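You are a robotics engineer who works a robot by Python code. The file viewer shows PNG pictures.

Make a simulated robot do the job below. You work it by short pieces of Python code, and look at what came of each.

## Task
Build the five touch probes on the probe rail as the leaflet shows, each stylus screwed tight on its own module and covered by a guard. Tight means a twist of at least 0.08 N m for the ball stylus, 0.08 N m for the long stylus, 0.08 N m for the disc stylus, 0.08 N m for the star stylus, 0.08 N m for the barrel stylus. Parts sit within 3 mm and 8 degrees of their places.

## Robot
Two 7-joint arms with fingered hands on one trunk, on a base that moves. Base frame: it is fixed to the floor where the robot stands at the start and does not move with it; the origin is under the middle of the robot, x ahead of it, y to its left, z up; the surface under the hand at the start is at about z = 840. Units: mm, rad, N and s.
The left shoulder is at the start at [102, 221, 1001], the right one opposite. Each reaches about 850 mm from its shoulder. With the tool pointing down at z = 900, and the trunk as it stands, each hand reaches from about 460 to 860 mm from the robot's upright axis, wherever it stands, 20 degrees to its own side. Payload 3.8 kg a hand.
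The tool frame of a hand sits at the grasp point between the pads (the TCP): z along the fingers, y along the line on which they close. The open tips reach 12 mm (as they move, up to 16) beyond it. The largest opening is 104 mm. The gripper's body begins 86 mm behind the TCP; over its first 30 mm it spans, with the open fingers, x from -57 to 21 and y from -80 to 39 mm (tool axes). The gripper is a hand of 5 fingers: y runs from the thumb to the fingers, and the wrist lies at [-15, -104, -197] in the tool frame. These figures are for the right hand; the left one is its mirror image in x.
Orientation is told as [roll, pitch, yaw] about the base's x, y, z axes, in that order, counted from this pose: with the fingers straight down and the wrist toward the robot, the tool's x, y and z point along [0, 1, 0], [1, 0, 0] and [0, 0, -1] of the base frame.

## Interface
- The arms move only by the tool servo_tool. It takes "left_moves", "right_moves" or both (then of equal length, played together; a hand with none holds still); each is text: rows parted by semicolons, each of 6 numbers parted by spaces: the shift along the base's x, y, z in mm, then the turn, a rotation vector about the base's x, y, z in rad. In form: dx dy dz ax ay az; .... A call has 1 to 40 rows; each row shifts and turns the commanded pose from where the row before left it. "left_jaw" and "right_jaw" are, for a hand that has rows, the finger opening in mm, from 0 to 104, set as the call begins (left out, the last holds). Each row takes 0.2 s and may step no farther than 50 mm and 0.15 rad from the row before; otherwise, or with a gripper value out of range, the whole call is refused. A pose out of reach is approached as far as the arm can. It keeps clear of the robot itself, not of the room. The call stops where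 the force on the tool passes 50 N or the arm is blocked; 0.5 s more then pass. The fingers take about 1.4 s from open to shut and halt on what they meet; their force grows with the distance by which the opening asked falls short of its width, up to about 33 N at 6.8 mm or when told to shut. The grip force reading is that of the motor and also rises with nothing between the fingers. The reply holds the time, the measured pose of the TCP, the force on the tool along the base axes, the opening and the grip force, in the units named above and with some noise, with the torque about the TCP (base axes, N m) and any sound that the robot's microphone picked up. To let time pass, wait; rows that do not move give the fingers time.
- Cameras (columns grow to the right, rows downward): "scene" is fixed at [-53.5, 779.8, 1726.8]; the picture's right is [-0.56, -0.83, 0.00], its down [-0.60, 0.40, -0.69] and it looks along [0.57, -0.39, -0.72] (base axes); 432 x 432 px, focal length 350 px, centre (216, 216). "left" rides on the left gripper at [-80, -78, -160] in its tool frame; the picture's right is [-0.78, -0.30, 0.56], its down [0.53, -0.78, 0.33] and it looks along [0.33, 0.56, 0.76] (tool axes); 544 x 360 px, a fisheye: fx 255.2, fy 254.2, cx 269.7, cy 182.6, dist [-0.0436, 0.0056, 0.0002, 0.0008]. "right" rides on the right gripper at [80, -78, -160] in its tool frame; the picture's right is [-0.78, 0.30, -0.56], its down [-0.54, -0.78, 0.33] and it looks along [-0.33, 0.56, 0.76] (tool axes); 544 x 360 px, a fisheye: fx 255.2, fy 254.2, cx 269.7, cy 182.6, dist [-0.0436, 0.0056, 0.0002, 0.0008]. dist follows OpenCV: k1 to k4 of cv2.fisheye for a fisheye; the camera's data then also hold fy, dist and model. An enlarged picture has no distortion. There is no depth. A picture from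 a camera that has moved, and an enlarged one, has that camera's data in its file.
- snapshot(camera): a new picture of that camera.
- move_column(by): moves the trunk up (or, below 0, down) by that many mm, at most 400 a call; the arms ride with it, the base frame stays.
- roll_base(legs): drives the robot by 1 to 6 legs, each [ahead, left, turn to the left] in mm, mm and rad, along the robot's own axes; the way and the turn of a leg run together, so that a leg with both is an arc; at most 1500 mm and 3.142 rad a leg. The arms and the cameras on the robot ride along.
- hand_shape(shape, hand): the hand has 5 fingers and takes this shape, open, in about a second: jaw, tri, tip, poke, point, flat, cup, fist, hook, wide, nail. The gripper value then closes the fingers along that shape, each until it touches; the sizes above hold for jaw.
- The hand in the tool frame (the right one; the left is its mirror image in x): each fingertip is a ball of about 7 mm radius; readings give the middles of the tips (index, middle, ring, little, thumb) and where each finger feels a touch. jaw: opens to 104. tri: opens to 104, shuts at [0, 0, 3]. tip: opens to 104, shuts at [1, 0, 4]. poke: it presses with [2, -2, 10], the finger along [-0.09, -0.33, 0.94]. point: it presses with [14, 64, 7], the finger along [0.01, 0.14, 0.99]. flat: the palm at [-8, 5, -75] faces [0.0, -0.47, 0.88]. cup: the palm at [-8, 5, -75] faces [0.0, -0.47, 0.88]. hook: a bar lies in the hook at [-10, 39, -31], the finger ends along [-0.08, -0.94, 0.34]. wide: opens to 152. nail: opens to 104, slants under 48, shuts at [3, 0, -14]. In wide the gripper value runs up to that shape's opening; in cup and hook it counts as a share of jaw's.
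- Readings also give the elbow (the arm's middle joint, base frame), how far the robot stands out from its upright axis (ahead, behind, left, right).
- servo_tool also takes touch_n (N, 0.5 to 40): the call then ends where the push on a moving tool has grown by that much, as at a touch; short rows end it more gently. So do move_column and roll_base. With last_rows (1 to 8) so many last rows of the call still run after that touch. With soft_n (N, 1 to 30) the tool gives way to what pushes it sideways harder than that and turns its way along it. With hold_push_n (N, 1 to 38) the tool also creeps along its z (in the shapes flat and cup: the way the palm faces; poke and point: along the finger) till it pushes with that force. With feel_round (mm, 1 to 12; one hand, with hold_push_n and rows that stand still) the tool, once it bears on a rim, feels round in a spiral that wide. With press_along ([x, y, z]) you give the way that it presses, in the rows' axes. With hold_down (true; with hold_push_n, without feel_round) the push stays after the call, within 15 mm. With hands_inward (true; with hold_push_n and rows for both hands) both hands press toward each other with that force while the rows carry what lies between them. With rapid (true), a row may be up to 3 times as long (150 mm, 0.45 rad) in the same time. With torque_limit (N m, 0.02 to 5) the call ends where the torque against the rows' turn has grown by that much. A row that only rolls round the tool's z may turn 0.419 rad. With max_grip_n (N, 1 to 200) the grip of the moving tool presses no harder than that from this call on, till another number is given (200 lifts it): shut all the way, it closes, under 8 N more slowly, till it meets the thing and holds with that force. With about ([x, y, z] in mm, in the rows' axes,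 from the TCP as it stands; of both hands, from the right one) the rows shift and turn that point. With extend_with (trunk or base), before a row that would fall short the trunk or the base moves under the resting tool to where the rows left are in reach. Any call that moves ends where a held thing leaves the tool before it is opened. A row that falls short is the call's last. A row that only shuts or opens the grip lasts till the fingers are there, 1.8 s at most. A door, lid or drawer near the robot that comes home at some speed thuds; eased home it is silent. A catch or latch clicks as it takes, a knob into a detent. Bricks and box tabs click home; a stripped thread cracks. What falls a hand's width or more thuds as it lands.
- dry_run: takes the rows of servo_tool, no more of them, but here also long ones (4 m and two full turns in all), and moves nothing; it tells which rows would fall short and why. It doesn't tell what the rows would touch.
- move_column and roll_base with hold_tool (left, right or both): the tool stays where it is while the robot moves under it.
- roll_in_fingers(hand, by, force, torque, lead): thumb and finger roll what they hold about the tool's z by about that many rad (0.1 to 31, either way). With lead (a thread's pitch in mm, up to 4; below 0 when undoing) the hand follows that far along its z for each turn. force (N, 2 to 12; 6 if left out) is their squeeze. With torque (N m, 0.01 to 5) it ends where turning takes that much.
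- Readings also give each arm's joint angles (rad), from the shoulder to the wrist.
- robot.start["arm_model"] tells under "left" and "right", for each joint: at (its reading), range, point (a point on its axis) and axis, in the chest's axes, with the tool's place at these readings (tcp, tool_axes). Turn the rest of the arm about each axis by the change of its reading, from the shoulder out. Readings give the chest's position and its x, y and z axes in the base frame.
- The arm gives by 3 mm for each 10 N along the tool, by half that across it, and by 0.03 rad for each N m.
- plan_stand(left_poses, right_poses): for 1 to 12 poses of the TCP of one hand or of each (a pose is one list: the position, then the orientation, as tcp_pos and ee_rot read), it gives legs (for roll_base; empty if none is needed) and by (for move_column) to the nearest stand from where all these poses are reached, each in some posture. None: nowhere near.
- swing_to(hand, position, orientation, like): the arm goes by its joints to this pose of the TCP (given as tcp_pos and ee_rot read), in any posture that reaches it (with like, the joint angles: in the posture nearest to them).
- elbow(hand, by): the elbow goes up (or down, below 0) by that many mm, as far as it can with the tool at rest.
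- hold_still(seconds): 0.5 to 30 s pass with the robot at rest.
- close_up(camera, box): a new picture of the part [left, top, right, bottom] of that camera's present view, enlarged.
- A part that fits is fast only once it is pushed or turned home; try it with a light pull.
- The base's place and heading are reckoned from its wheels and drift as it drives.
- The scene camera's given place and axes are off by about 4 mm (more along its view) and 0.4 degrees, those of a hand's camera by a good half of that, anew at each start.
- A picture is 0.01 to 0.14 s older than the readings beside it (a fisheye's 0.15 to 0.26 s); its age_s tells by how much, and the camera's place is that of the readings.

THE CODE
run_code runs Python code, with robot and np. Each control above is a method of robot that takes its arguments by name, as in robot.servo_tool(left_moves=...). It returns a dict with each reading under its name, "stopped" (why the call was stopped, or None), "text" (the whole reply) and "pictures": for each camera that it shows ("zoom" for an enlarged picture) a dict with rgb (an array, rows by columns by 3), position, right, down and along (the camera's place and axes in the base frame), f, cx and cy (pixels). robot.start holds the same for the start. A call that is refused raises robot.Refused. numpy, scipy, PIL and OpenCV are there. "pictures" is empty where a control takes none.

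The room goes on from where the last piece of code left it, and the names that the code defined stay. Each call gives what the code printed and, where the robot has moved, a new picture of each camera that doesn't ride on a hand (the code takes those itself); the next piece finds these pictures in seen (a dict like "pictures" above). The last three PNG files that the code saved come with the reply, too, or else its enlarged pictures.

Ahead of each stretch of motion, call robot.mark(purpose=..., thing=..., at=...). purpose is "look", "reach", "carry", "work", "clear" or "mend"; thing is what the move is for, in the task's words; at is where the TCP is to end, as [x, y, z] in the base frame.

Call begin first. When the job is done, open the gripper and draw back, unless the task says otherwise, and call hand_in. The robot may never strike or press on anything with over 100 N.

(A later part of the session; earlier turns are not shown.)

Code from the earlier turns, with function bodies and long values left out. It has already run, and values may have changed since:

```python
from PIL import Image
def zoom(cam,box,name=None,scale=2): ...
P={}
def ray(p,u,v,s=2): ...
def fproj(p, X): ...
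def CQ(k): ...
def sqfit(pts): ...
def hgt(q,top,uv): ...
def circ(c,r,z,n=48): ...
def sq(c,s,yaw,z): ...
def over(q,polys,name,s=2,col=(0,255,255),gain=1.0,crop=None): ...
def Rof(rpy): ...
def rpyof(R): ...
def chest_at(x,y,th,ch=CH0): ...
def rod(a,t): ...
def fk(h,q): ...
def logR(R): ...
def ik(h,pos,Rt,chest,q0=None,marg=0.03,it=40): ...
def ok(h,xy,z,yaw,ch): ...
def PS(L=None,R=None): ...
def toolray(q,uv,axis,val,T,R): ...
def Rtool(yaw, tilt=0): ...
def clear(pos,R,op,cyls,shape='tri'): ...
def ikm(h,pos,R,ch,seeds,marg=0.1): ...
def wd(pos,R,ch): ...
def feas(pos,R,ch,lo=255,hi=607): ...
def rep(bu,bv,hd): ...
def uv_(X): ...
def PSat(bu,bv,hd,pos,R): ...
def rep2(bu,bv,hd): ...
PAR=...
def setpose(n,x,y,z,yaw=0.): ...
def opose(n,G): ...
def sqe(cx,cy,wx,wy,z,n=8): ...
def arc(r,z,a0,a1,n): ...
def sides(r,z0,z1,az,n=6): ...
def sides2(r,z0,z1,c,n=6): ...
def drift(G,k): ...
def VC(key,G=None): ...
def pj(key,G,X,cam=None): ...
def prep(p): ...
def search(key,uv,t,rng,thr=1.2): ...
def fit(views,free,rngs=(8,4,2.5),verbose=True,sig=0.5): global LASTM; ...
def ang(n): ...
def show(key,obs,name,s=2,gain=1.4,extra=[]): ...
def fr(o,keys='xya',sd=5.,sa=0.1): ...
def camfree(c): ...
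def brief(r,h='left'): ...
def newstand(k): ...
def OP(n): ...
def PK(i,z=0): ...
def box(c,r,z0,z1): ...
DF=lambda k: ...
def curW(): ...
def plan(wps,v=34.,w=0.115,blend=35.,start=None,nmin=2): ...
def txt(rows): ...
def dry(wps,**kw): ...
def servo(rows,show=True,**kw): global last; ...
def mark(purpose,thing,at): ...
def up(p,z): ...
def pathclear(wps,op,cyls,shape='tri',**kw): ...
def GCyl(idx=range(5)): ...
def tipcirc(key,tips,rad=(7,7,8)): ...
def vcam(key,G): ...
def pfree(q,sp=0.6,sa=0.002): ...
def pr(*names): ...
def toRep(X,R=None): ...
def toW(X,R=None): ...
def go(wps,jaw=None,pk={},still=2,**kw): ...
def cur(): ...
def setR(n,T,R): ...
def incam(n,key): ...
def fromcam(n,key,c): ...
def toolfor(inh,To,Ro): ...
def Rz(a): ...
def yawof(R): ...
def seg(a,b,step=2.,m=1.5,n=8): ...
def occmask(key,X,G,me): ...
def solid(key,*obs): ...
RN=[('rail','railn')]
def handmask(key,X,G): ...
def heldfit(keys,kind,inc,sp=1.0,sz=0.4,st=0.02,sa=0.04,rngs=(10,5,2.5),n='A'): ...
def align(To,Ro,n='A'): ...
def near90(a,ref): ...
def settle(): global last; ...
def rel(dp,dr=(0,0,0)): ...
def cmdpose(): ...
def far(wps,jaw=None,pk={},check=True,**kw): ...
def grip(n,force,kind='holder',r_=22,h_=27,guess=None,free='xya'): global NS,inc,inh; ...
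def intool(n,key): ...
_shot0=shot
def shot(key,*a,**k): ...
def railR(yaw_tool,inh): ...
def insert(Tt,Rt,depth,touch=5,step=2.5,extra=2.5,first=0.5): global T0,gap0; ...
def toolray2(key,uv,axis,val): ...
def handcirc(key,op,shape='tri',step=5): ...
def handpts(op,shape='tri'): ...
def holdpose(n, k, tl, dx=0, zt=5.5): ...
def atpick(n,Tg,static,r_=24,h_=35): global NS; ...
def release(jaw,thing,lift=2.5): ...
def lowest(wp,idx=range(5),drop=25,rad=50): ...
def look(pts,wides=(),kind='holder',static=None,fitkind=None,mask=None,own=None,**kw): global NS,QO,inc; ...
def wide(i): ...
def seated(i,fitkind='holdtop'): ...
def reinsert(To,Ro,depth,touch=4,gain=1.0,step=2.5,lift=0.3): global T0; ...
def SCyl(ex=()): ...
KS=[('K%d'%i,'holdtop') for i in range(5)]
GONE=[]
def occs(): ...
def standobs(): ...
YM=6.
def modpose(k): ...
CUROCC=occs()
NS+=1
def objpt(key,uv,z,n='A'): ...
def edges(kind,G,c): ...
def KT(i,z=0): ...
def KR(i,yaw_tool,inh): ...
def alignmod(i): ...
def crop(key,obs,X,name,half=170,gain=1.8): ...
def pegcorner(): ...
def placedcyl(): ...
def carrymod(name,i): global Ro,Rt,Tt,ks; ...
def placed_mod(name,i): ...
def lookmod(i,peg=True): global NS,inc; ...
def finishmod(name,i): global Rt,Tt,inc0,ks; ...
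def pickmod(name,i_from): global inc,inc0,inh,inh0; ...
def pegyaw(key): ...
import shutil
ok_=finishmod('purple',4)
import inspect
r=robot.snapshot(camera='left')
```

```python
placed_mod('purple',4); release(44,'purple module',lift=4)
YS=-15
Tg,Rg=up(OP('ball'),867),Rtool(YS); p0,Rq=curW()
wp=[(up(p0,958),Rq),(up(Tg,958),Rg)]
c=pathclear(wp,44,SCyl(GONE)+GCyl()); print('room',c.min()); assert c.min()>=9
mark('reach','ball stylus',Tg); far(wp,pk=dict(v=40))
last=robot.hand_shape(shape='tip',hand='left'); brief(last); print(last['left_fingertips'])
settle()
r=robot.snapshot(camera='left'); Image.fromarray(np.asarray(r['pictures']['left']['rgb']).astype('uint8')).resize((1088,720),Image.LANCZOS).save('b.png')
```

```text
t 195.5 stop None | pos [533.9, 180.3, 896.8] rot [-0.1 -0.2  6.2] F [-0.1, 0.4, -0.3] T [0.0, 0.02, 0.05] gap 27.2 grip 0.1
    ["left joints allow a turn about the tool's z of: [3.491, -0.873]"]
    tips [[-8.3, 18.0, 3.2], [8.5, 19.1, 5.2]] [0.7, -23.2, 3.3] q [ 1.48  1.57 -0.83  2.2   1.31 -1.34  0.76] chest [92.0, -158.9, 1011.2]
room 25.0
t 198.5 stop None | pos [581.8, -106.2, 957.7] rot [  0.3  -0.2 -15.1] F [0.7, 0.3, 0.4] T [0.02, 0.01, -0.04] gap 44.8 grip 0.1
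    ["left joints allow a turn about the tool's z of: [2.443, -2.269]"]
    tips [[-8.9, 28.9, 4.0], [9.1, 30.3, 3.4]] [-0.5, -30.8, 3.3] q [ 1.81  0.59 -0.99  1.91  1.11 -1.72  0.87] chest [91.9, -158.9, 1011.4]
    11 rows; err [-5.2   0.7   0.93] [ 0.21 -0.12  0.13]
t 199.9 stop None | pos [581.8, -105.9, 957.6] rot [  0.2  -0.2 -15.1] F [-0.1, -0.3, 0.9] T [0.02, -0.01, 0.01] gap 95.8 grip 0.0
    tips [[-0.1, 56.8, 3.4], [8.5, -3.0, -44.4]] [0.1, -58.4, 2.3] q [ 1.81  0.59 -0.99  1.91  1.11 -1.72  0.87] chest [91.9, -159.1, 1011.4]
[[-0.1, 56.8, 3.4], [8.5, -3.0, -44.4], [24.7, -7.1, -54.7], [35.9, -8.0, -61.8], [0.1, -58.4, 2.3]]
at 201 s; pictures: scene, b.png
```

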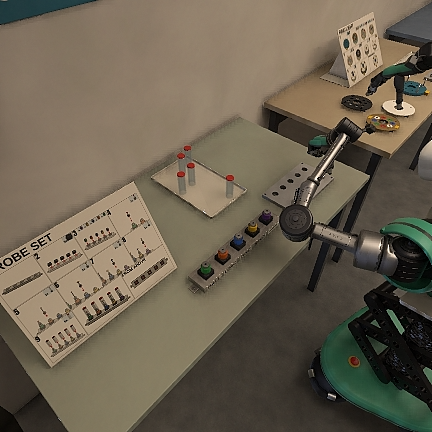

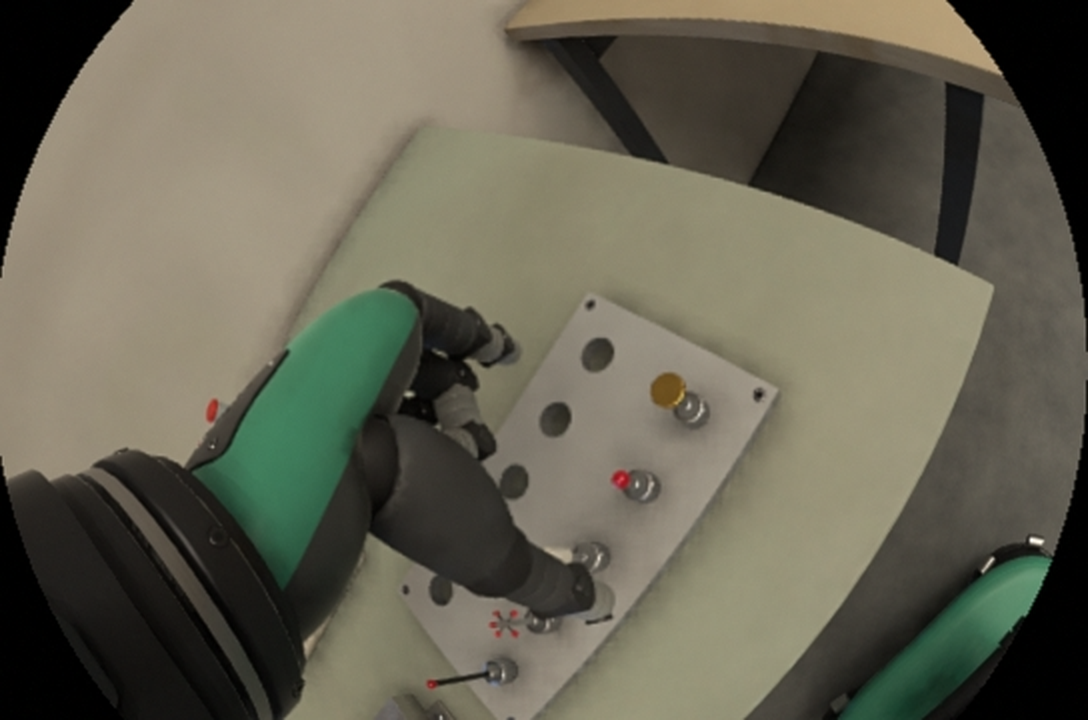

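```python
print(last['text'])
zoom('left',[170,120,330,320],'a.png')
NS+=1; k='L%d_h'%NS; shot(k,'left',box(OP('ball'),70,0,50))
fit({k:standobs()},pfree('QL%d'%NS,3,0.002),rngs=(20,14,8,4,2)); pr('QL%d'%NS); show(k,standobs(),'b.png')
```

```text
time: 200.6
left_tcp_pos: [581.8, -106.0, 957.6]
left_ee_rot: [0.004, -0.003, -0.263]
left_ft_force: [-0.8, -0.5, -0.6]
left_mean force: [0.04, 0.17, 0.26]
left_ft_torque: [0.02, -0.01, -0.05]
left_finger_gap: 95.4
left_grasp_force: 0.1
left_shape: tip
left_fingertips: [[-0.1, 56.8, 3.4], [8.7, -3.1, -47.2], [24.7, -7.1, -54.7], [35.9, -8.0, -61.8], [-0.2, -58.9, 1.3]]
left_joint angles: [1.806, 0.588, -0.99, 1.911, 1.11, -1.717, 0.873]
left_elbow: [384.5, 203.3, 992.0]
right_tcp_pos: [529.7, -281.5, 1171.1]
right_ee_rot: [-0.001, 0.002, -0.003]
right_ft_force: [0.2, 0.9, -0.3]
right_mean force: [-0.17, 0.07, -0.23]
right_ft_torque: [0.02, 0.0, -0.01]
right_finger_gap: 103.6
right_grasp_force: 0.1
right_shape: jaw
right_fingertips: [[5.9, 57.7, 2.9], [-10.3, 58.9, 3.2], [-28.0, 58.3, -0.4], [-43.3, 57.1, -18.8], [0.0, -59.2, 2.2]]
right_joint angles: [2.419, 0.578, -1.056, 1.569, -1.693, 2.011, -2.208]
right_elbow: [347.3, -519.9, 1139.1]
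trunk travel left (down, up): [-98.0, 358.0]
robot x, y, heading: [28.2, -156.7, 0.0]
stands out: [620.0, 390.0, 436.0, 438.0]
chest position: [91.9, -159.1, 1011.4]
chest axes: [[0.9449, -0.0024, -0.3274], [0.0025, 1.0, 0.0], [0.3274, -0.0008, 0.9449]]
views {'L63_h': (247, 0.12)}
QL63.x=3.71(0.17)  QL63.y=2.11(0.16)  QL63.z=0.30(0.19)  QL63.a=0.033(0.04)  QL63.tx=-0.142(0.07)  QL63.ty=-0.023(0.09)
QL63 [3.71 2.11 0.3 ] [ 0.03 -0.14 -0.02]
at 204 s; pictures: a.png, b.png
```

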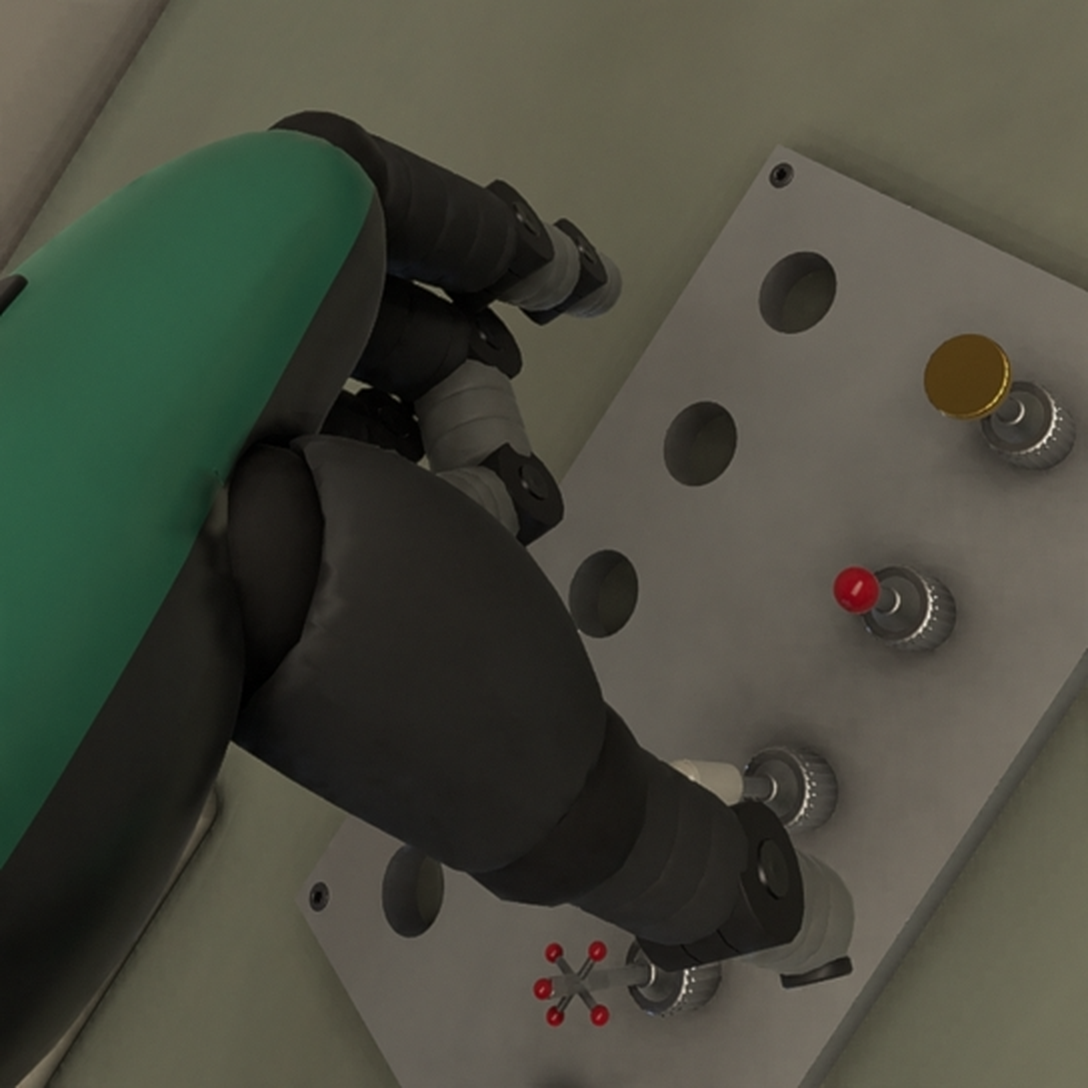

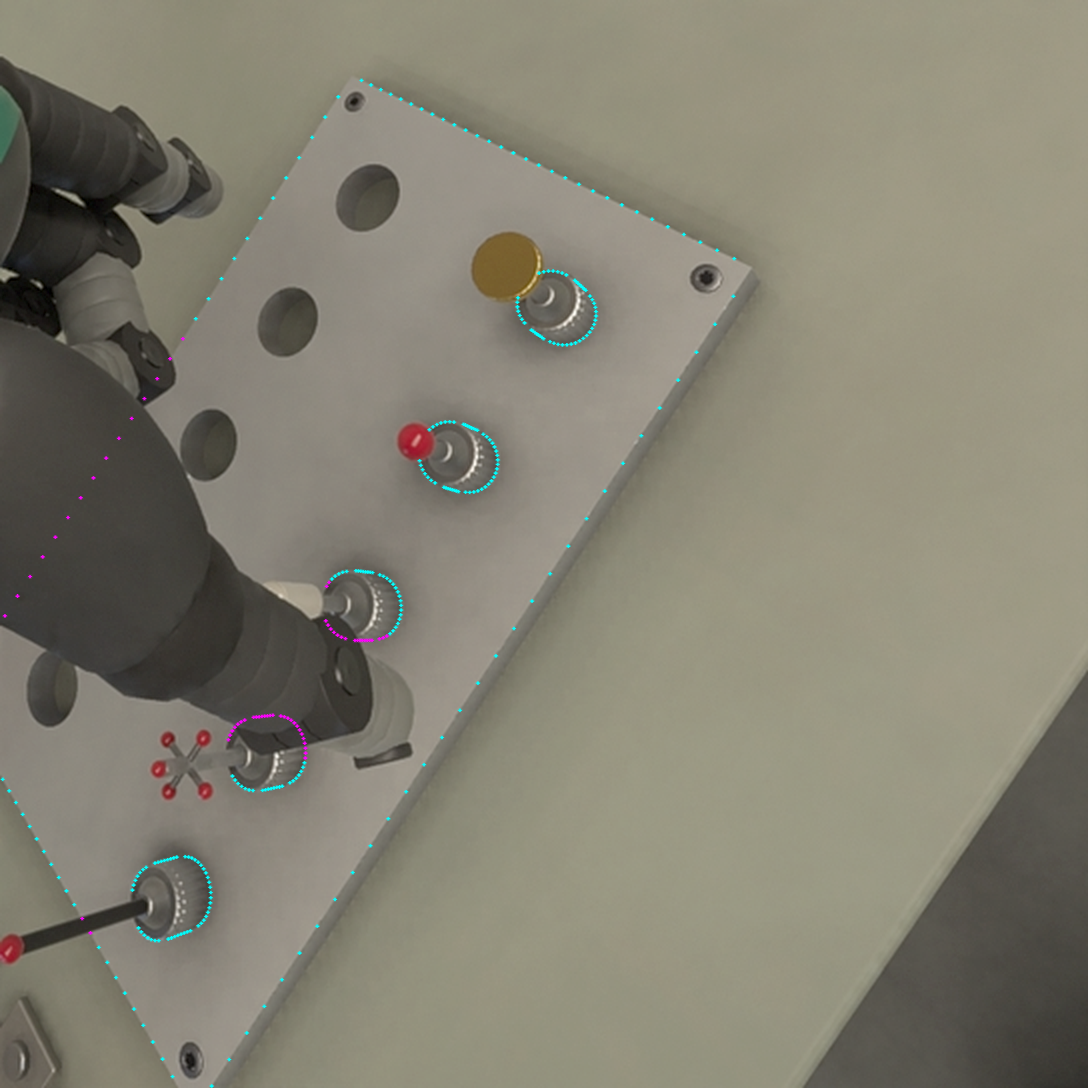

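```python
for j in (104,34,18,0):
    try:
        t=robot.dry_run(left_moves='0 0 0 0 0 0',left_jaw=j)['text']; print(j,t)
    except Exception as e: print(j,'ERR',e)
print([m for m in dir(robot) if not m.startswith('_')])
r=robot.snapshot(camera='left'); print(r['text'])
print(robot.start.keys())
```

```text
104 every row is in reach
left fingertips at the last pose, as now bent (base frame): [[637.0, -121.0, 956.0], [581.0, -96.0, 1006.0], [581.0, -80.0, 1014.0], [583.0, -69.0, 1021.0], [525.0, -90.0, 958.0]]
34 every row is in reach
left fingertips at the last pose, as now bent (base frame): [[637.0, -121.0, 956.0], [581.0, -96.0, 1006.0], [581.0, -80.0, 1014.0], [583.0, -69.0, 1021.0], [525.0, -90.0, 958.0]]
18 every row is in reach
left fingertips at the last pose, as now bent (base frame): [[637.0, -121.0, 956.0], [581.0, -96.0, 1006.0], [581.0, -80.0, 1014.0], [583.0, -69.0, 1021.0], [525.0, -90.0, 958.0]]
0 every row is in reach
left fingertips at the last pose, as now bent (base frame): [[637.0, -121.0, 956.0], [581.0, -96.0, 1006.0], [581.0, -80.0, 1014.0], [583.0, -69.0, 1021.0], [525.0, -90.0, 958.0]]
['Refused', 'start']
taken
dict_keys(['stopped', 'text', 'time', 'left_tcp_pos', 'left_ee_rot', 'left_ft_force', 'left_ft_torque', 'left_finger_gap', 'left_grasp_force', 'left_shape', 'left_fingertips', 'left_joint angles', 'left_elbow', 'right_tcp_pos', 'right_ee_rot', 'right_ft_force', 'right_ft_torque', 'right_finger_gap', 'right_grasp_force', 'right_shape', 'right_fingertips', 'right_joint angles', 'right_elbow', 'trunk travel left (down, up)', 'robot x, y, heading', 'stands out', 'chest position', 'chest axes', 'pictures', 'arm_model'])
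at 207 s; pictures: scene
```

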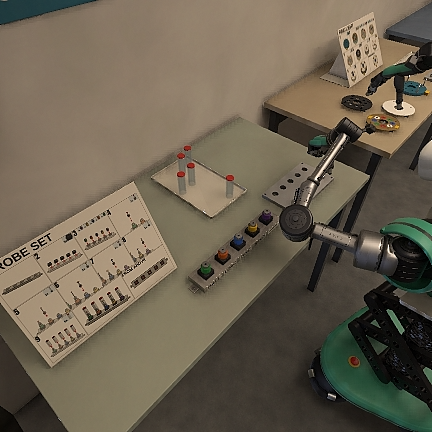

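```python
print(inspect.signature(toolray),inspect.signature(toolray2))
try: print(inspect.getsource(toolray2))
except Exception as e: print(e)
NS+=1; k='L%d_h'%NS; P[k]=None
q=zoom('left',[170,120,330,320],'a.png'); del P[k]
T,R=cur()
def tl(q,u,v,x):
    o=(np.array(q['position'])-T)@R; dd=ray(q,u,v,2)@R; return (o+dd*(x-o[0])/dd[0]).round(1)
for nm,(u,v) in dict(midDIP=(533,485),midPIP=(485,337),midouter=(562,505),idxDIP=(590,268),idxPIP=(523,216)).items():
    print(nm,[tl(q,u,v,x).tolist() for x in ((0,2,8.7) if nm[0]=='m' else (-10,-7))])
```

```text
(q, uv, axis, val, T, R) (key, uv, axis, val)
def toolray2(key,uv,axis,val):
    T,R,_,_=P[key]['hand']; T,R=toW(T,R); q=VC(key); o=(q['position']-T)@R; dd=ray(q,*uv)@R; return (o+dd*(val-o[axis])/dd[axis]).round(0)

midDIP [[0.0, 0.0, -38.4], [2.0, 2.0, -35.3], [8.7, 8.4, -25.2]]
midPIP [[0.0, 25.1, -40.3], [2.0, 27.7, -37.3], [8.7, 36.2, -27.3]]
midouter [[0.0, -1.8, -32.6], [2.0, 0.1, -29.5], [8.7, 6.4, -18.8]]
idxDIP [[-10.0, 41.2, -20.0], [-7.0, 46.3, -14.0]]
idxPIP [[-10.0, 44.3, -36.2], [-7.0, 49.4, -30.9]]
at 210 s; pictures: a.png
```

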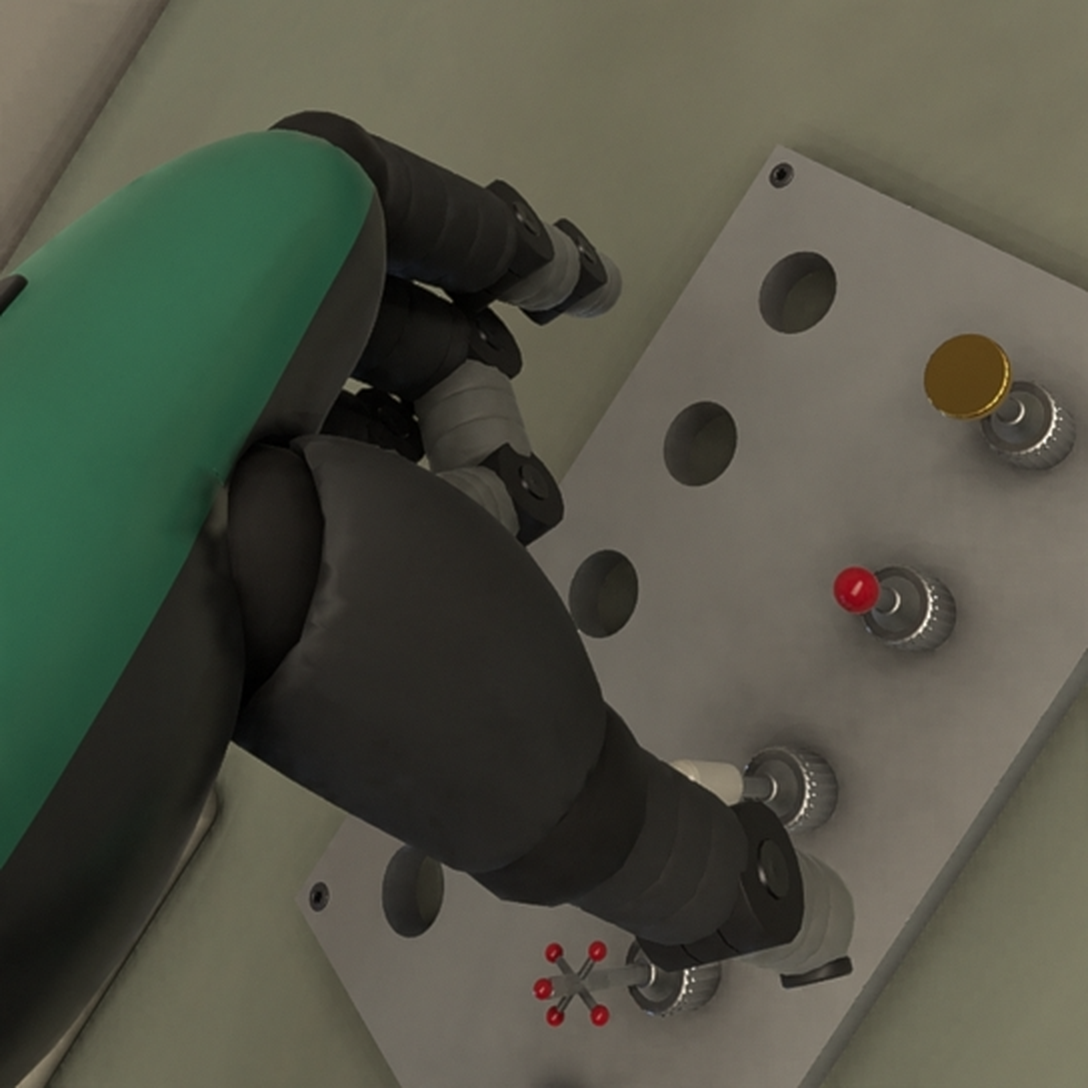

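```python
_handpts0=handpts
def handpts(op,shape='tri'):
    if shape!='tip': return _handpts0(op,shape)
    t=op/2+7; I=lambda *v: float(np.interp(op,[10,31,54,104],v))
    ch=[[((-14,-30,-98),14),((-8.5,I(-28,-30,-31,-32),-75),19),((-4,I(-37,-40,-42,-43),-49),14),((-1,I(-25,-33,-42,-53),-18),11),((0,-t,2.5),8.5)],
        [((-9,31,-78),12),((-4,I(30,38,45,48),-34),10.5),((-2,I(22,33,44,52),-9),9),((0,t,3.5),7.5)],
        [((30,28,-78),12),((27,27,-40),10.5),((25,0,-41),8.5),((25,-7,-55),7.5)],
        [((47,22,-80),12),((42,20,-46),10.5),((38,-2,-48),8.5),((36,-8,-62),7.5)],
        [((-11,28,-85),13),((45,20,-85),13)],[((-8,-10,-100),16),((42,-10,-100),16)],[((-5,-45,-118),18),((38,-45,-118),18)],
        [((10,33,-76),12),((9,27,-38),9.5),((8.7,1,-36),7.5),((8.7,-3,-50),7)]]
    o=[]
    for c in ch:
        for (a,ra),(b,rb) in zip(c[:-1],c[1:]):
            for s_ in np.linspace(0,1,6): o.append(np.r_[np.array(a)*(1-s_)+np.array(b)*s_,ra*(1-s_)+rb*s_])
    return np.array(o)
Tg,Rg=up(OP('ball'),867.3),Rtool(YS)
print(clear(Tg,Rg,34,SCyl(GONE+['ball']),'tip'))
true=curW()[0]+opose('QL63',PAR)[0]; e=Tg-true; print(e)
e=e+[0,0,1.0]
rows=[rel([e[0]*f,e[1]*f,e[2]*g]) for f,g in zip((0.4,0.4,0.2,0,0,0,0,0),(0.06,0.12,0.17,0.19,0.18,0.14,0.09,0.05))]
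servo(rows,left_jaw=34); settle(); print(last['left_fingertips'])
k,e=atpick('ball',Tg,standobs(),r_=45,h_=45); show(k,standobs(),'a.png')
zoom('left',[190,150,330,290],'b.png')
```

```text
(array([ 92.78944836, 107.54371572,  22.51926794,  25.34041088,
        48.06478829,  64.41730735,  10.06395576,  25.76298712]), np.float64(856.3))
[  1.53751089  -2.824967   -91.91451237]
t 214.6 stop None | pos [583.6, -108.6, 867.5] rot [  0.2  -0.2 -15.1] F [0.0, 0.6, -0.2] T [0.01, -0.02, -0.02] gap 33.5 grip 0.0
    ["left joints allow a turn about the tool's z of: [3.316, -2.618]"]
    tips [[-0.3, 24.0, 4.7], [9.0, -4.5, -46.8]] [0.2, -24.0, 3.2] q [ 1.62  0.65 -1.07  2.01  0.96 -1.58  0.92] chest [91.9, -159.1, 1011.4]
[[-0.3, 24.0, 4.7], [9.0, -4.5, -46.8], [25.2, -6.7, -54.8], [36.2, -8.0, -61.3], [0.1, -24.6, 2.2]]
views {'L65_h': (143, 0.27)}
QL65.x=1.89(0.08)  QL65.y=1.47(0.05)  QL65.z=-0.15(0.13)  QL65.a=0.063(0.04)  QL65.tx=-0.047(0.05)  QL65.ty=-0.009(0.05)
    to go [-0.6  -0.89 -0.12]
at 215 s; pictures: scene, a.png, b.png
```

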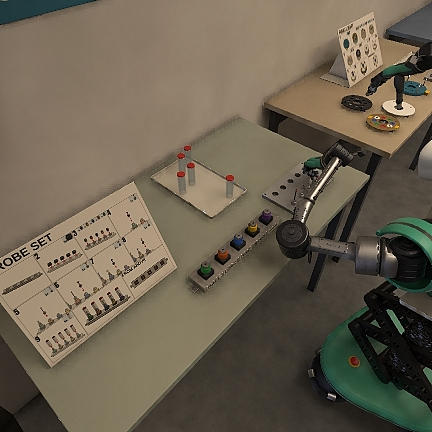

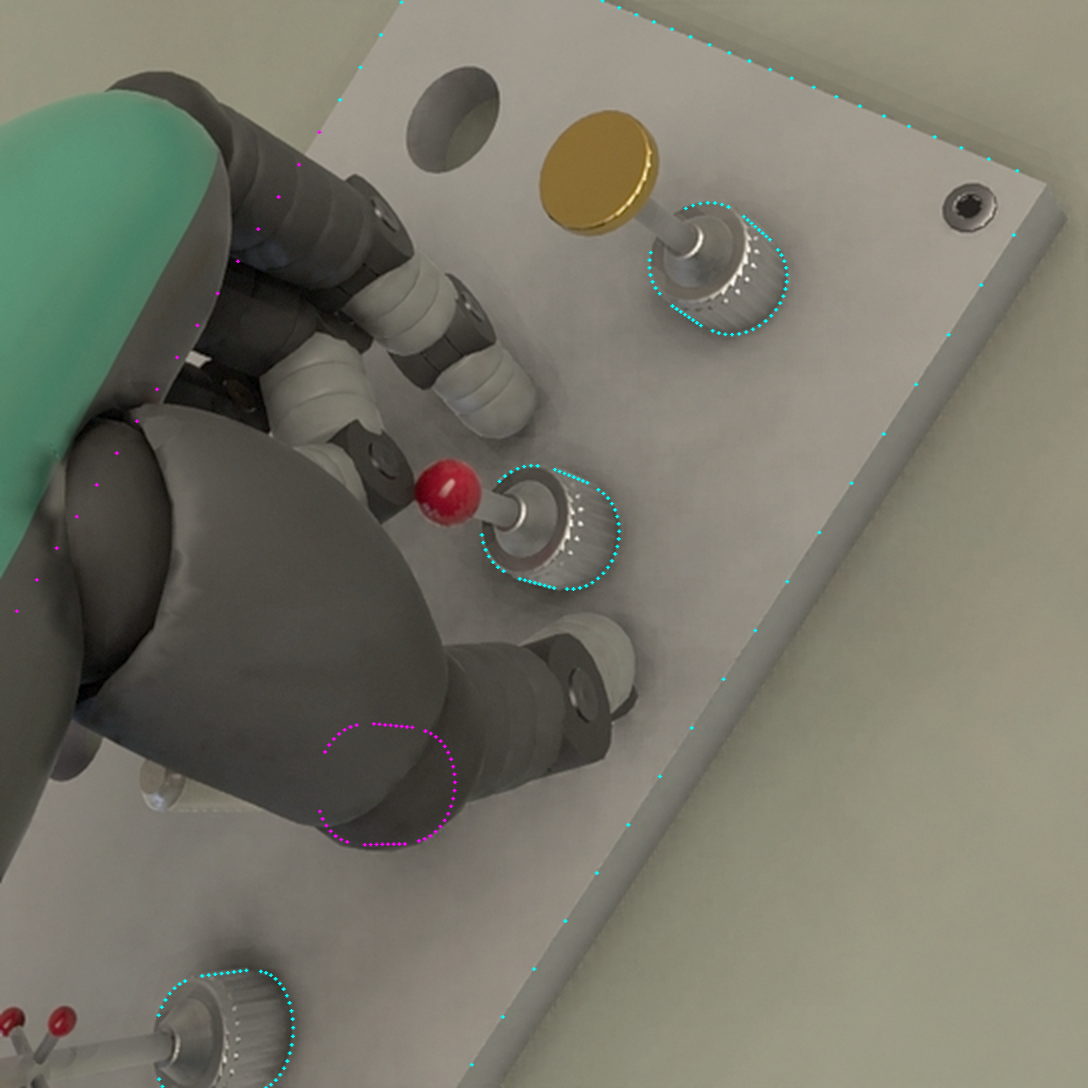

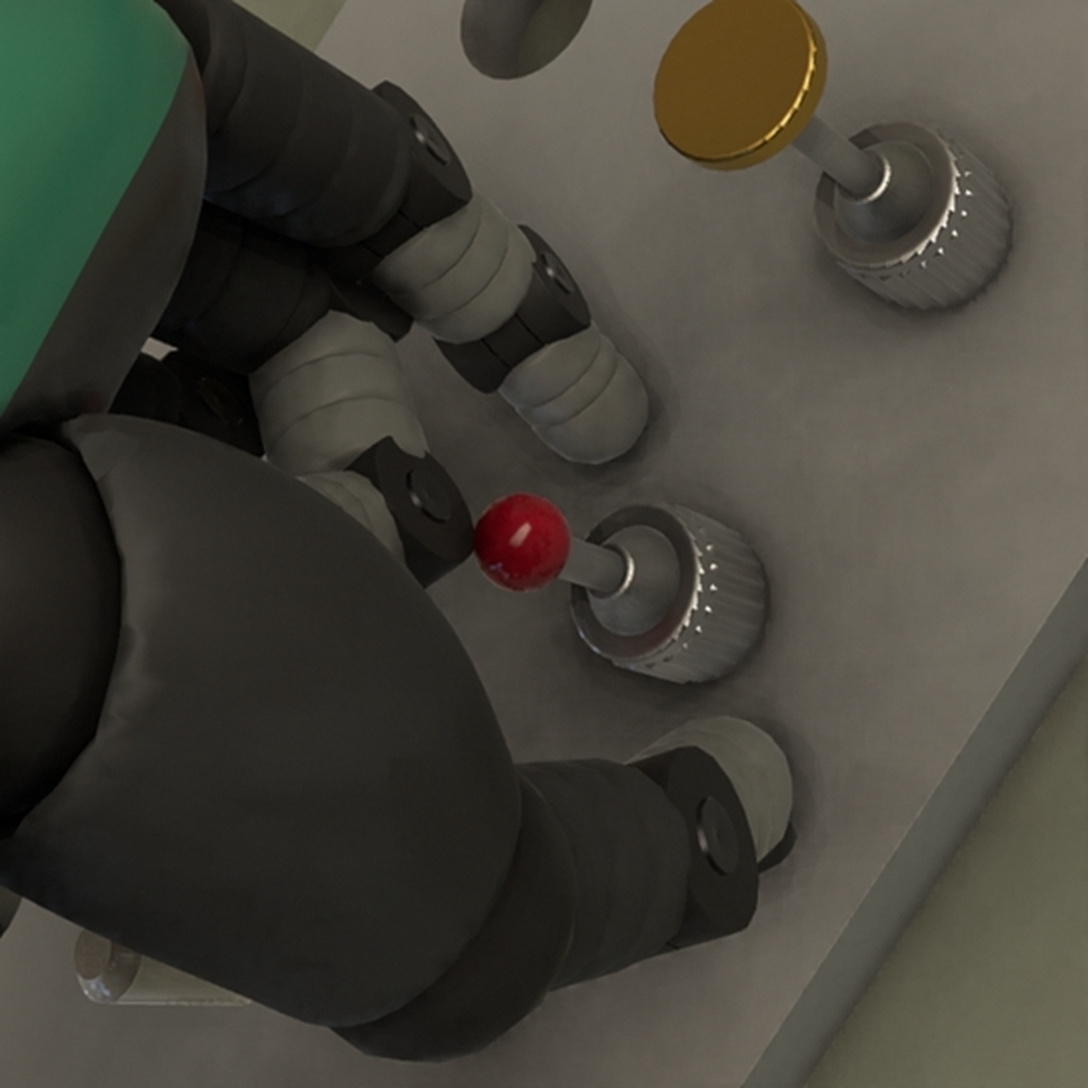

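```python
_edges4=edges
def sph(C,r,c,n=24,a0=0,a1=2*np.pi):
    C=np.array(C,float); w=c-C; L=np.linalg.norm(w); w/=L; a=np.array([0,0,1.])-w*w[2]; a/=np.linalg.norm(a); b=np.cross(w,a)
    th=np.linspace(a0,a1,n,endpoint=False)[:,None]; rr=r*np.sqrt(1-(r/L)**2)
    return np.hstack([C+w*r*r/L+rr*(np.cos(th)*a+np.sin(th)*b),-np.sin(th)*a+np.cos(th)*b])
print(_edges4('knurl',PAR,np.array([100,0,150.]))[[0,5,-1]].round(2),_edges4('knurl',PAR,np.array([100,0,150.])).shape)
PAR.update(cone_r=6.0,cone_z=14.5,ball_r=4.5,ball_z=35.5,disc_r=8.5,disc_z=48.,disc_t=3.,long_r=3.0,long_z=68.,stem_r=1.9,stud_r=2.5,stud_l=7.)
def edges(kind,G,c):
    az=np.arctan2(c[1],c[0])
    if kind=='kn2':
        return np.vstack([_edges4('knurl',G,c),arc(G['cone_r'],G['cone_z'],az-1.5,az+1.5,16)])
    if kind=='s_ball':
        return np.vstack([edges('kn2',G,c),sph([0,0,G['ball_z']],G['ball_r'],c,28)])
    if kind=='s_long':
        return np.vstack([edges('kn2',G,c),sph([0,0,G['long_z']],G['long_r'],c,20,-2.4,2.4)]+sides2(G['stem_r'],26,60,c,14))
    if kind=='s_disc':
        return np.vstack([edges('kn2',G,c),arc(G['disc_r'],G['disc_z'],az+1.6,az+2*np.pi-1.6,20),arc(G['disc_r'],G['disc_z']-G['disc_t'],az-1.4,az+1.4,20)])
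    return _edges4(kind,G,c)
CUROCC.clear()
ob=[('stand','stand'),('ball','s_ball'),('disc','s_disc'),('star','kn2')]
F={**pfree('QL65',2,0.001),**{k_:(None,1.5) for k_ in ('cone_r','ball_r','ball_z','disc_r','disc_z','disc_t')},**fr('ball','xy',0.4),**fr('disc','xy',0.4)}
fit({'L65_h':ob,},F,rngs=(16,10,6,4,2)); show('L65_h',ob,'a.png')
```

```text
[[ 1.9  -8.48  0.3   0.98  0.22  0.  ]
 [ 6.97 -5.19  0.3   0.6   0.8   0.  ]
 [ 0.81  8.95 12.27  0.    0.    1.  ]] (50, 6)
views {'L65_h': (243, 0.21)}
QL65.x=1.85(0.08)  QL65.y=1.43(0.08)  QL65.z=-0.17(0.12)  QL65.a=0.063(0.04)  QL65.tx=-0.052(0.05)  QL65.ty=-0.006(0.05)  cone_r=7.61(0.08)  ball_r=4.64(0.07)  ball_z=35.13(0.18)  disc_r=8.88(0.11)  disc_z=46.70(0.22)  disc_t=-0.17(0.37)  ball.x=584.88(0.10)  ball.y=-105.47(0.10)  disc.x=596.79(0.11)  disc.y=-153.96(0.09)
at 215 s; pictures: a.png
```

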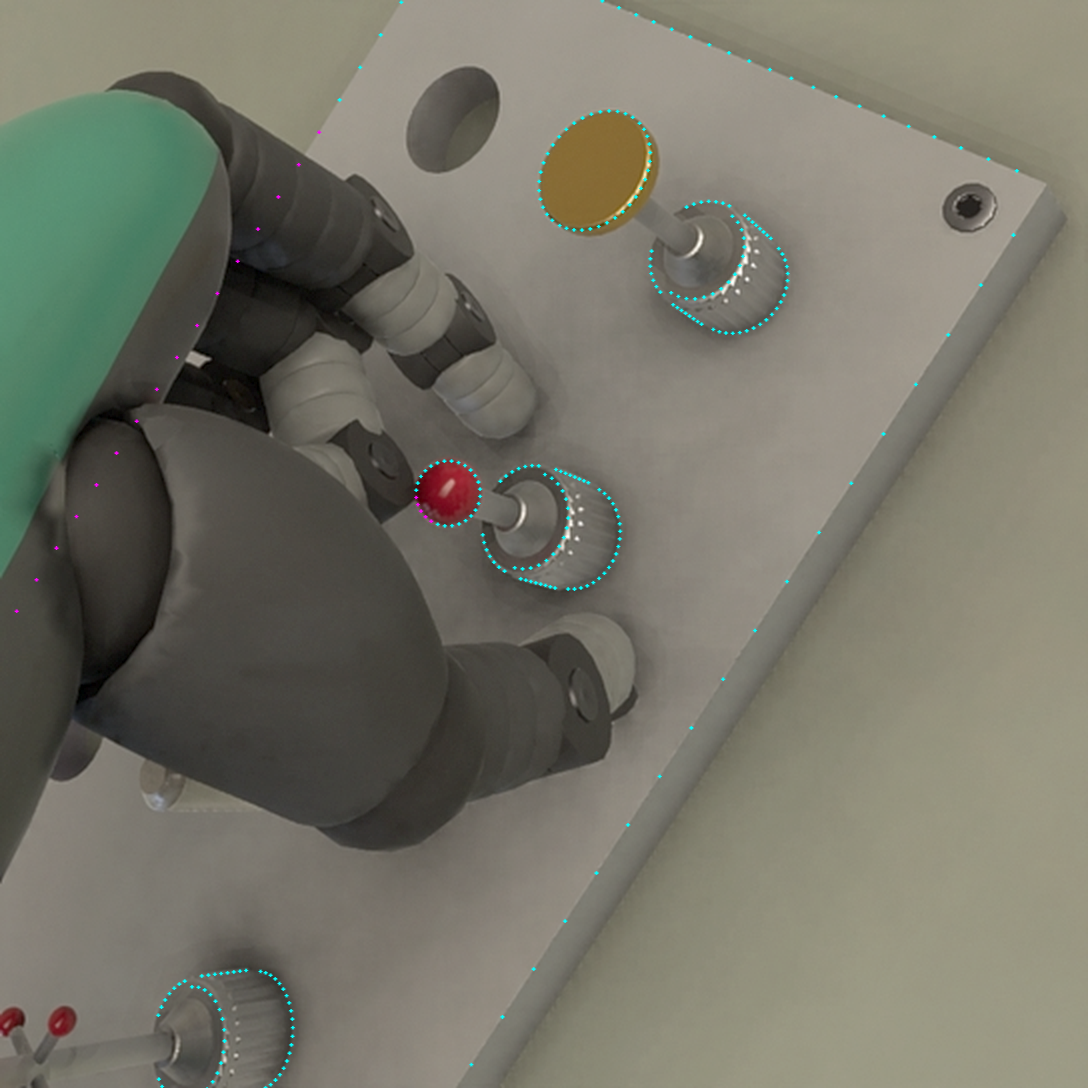

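```python
Tg=up(OP('ball'),867.3); e=Tg-(curW()[0]+opose('QL65',PAR)[0]); print(e)
servo([rel(e)],show=False,left_jaw=26)
GONE.append('ball'); CUROCC.clear(); CUROCC.update(occs())
servo(np.zeros((1,6)),left_jaw=0,max_grip_n=8); settle(); print(last['left_fingertips'],last.get('left_touch'))
NS+=1; k='L%d_h'%NS; shot(k,'left',box(OP('ball'),45,0,45))
setR('A',*opose('ball',PAR)); solid(k,('A','knurl'))
ob=[('stand','stand'),('A','s_ball'),('disc','s_disc'),('star','kn2')]
F={**pfree('QL%d'%NS,2,0.001),**fr('A','xy',1.0),'A.z':(None,0.2),'A.tx':(0,0.05),'A.ty':(0,0.05)}
fit({k:ob},F,rngs=(20,14,10,6,4,2)); show(k,ob,'a.png'); inh=intool('A',k); inc=incam('A',k); inc0=inc; print(inh[0].round(2),inh[1].round(3),(OP('A')-OP('ball')).round(2))
```

```text
[-0.73720201 -1.04823274 -0.09930573]
t 217.2 stop None | pos [583.3, -108.6, 865.9] rot [  0.2  -0.2 -15.1] F [-1.4, 0.9, -0.1] T [0.01, 0.0, 0.03] gap 13.5 grip 7.4
    ['left_mean force: [-0.1, 0.18, 0.24]', 'left_touch: [[0.3, 9.0, 3.9], -, -, -, [-0.5, -8.6, 2.5]]', "left joints allow a turn about the tool's z of: [3.316, -2.618]"]
    tips [[-0.9, 14.3, 4.0], [8.7, -2.9, -51.7]] [0.1, -14.3, 2.9] q [ 1.62  0.65 -1.08  2.01  0.95 -1.58  0.92] chest [91.9, -159.0, 1011.4]
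[[-0.9, 14.3, 4.0], [9.6, -3.3, -55.8], [24.5, -6.4, -62.9], [35.8, -7.1, -68.5], [0.1, -14.3, 2.9]] [[0.8, 8.6, 3.9], None, None, None, [0.1, -8.6, 2.4]]
views {'L66_h': (228, 0.24)}
QL66.x=1.08(0.08)  QL66.y=1.60(0.04)  QL66.z=1.16(0.10)  QL66.a=0.010(0.04)  QL66.tx=0.010(0.04)  QL66.ty=-0.024(0.05)  A.x=586.02(0.19)  A.y=-105.79(0.12)  A.z=854.80(0.19)  A.tx=0.561(0.31)  A.ty=0.850(0.35)
[ 0.05  1.02 12.24] [[ 0.477  0.879 -0.002]
 [ 0.879 -0.477  0.018]
 [ 0.015 -0.01  -1.   ]] [ 1.15 -0.32 -0.02]
at 218 s; pictures: scene, a.png
```

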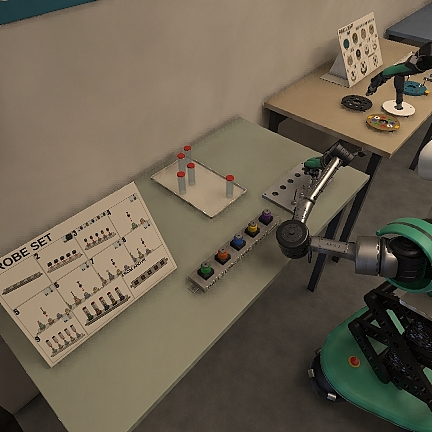

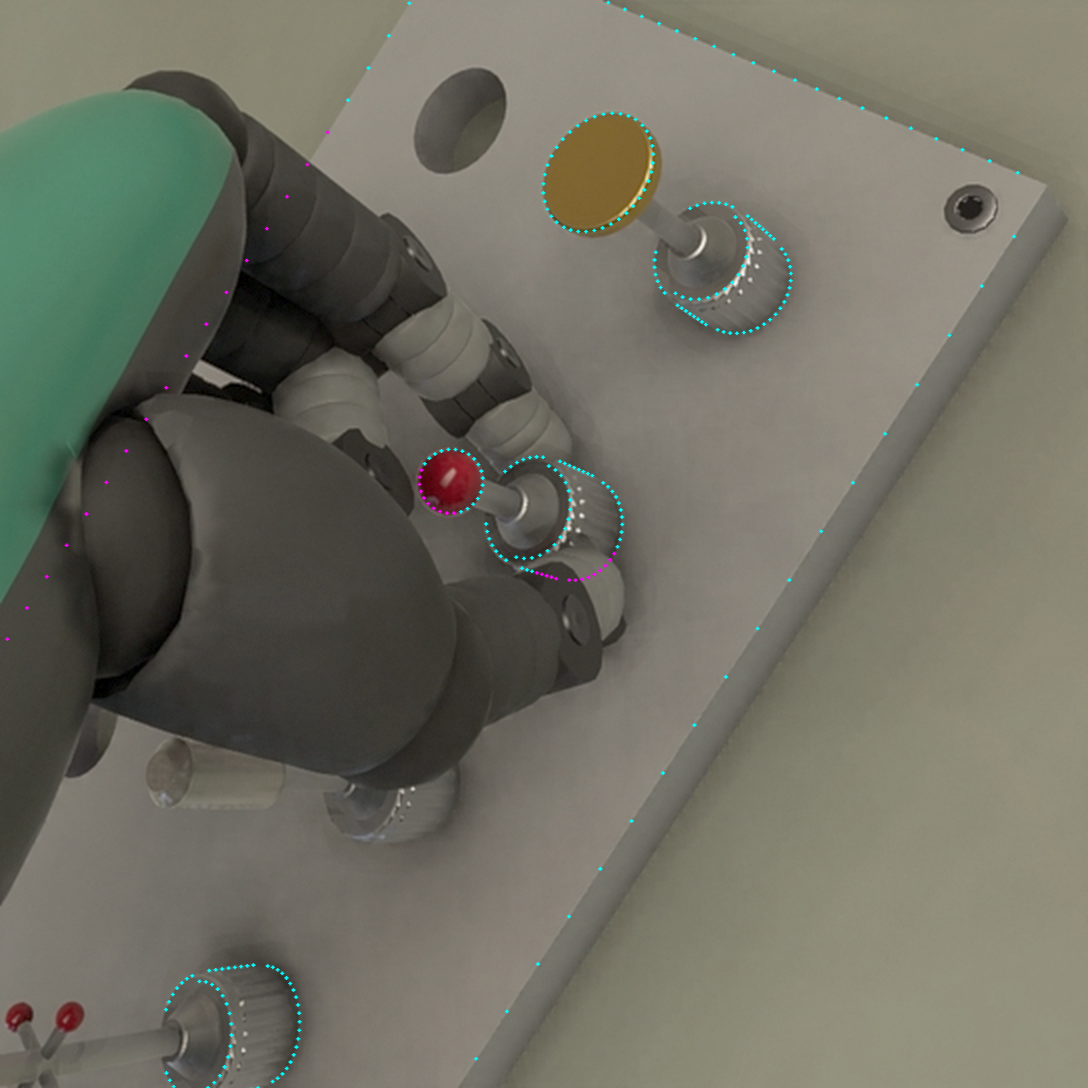

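```python
def NT(i,z=0): return OP('M%d'%i)+[0,0,PAR['nose_h']+z]
print(YM,NT(0))
def stypose(i,h,yaw):
    Rt=Rtool(yaw); return NT(i,h)-Rt@inh[0],Rt
Tt,Rt=stypose(0,14,6); p0,Rq=curW()
wp=[(up(p0,900),Rq),(up(p0,962),Rq),(up(Tt,958),Rt),(Tt,Rt)]
c=pathclear(wp,18,SCyl(GONE)+GCyl()+placedcyl(),'tip'); print('room',c.min())
mark('carry','ball stylus',NT(0,18))
servo([rel([0,0,4]),rel([0,0,8])],show=False)
far(wp,pk=dict(v=40,blend=25)); print(last['left_fingertips'],last.get('left_touch'))
i=0; NS+=1; ks=['L%d_h'%NS,'L%d_w0'%NS,'L%d_w1'%NS]
shot(ks[0],'left',box(NT(i),18,-20,55),pad=2); w_=wide(i); shot(ks[1],'left',w_[0]); shot(ks[2],'left',w_[1])
heldfit(ks[:1],'s_ball',inc0,sp=2,sz=0.3,st=0.08,sa=1e-4,rngs=(24,18,14,10,7,5,3,2)); print(np.degrees([PAR['A.tx'],PAR['A.ty']]))
show(ks[0],RN+KS+[('A','s_ball'),('M0','mod2')],'a.png')
uv=pj('scene',PAR,np.array([OP('A')])) if 'scene' in P else None
shot('S%d'%NS,'scene',box(NT(0),25,-10,50),name='b.png')
```

```text
6.0 [464.70593709 469.32573523 909.57476391]
room 10.0
t 222.8 stop None | pos [466.9, 469.5, 937.5] rot [ 0.  -0.1  5.8] F [-0.2, 0.3, -0.6] T [0.04, 0.01, -0.02] gap 12.7 grip 7.8
    ['left_touch: [[-0.1, 9.4, 4.3], -, -, -, [0.0, -7.7, 2.6]]', "left joints allow a turn about the tool's z of: [1.047, -1.571]"]
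    tips [[-0.9, 14.3, 4.0], [7.9, -3.1, -59.6]] [0.5, -13.8, 2.9] q [ 1.49  1.9  -0.92  1.52  1.83 -1.21 -0.23] chest [92.6, -159.1, 1011.1]
    19 rows; err [1.25 1.64 0.41] [ 0.01 -0.07 -0.16]
[[-0.9, 14.3, 4.0], [7.9, -3.1, -59.6], [24.5, -3.8, -65.7], [37.2, -5.1, -69.9], [0.5, -13.8, 2.9]] [[-0.7, 9.1, 4.7], None, None, None, [-0.9, -8.2, 2.8]]
views {'L67_h': (51, 0.2)}
A.x=466.45(0.12)  A.y=471.01(0.13)  A.z=924.01(0.25)  A.tx=-0.364(0.16)  A.ty=0.499(0.17)  A.a=34.320(0.01)
    slip [0.49 0.04 0.02]
[-0.36408072  0.49921141]
at 223 s; pictures: scene, a.png, b.png
```

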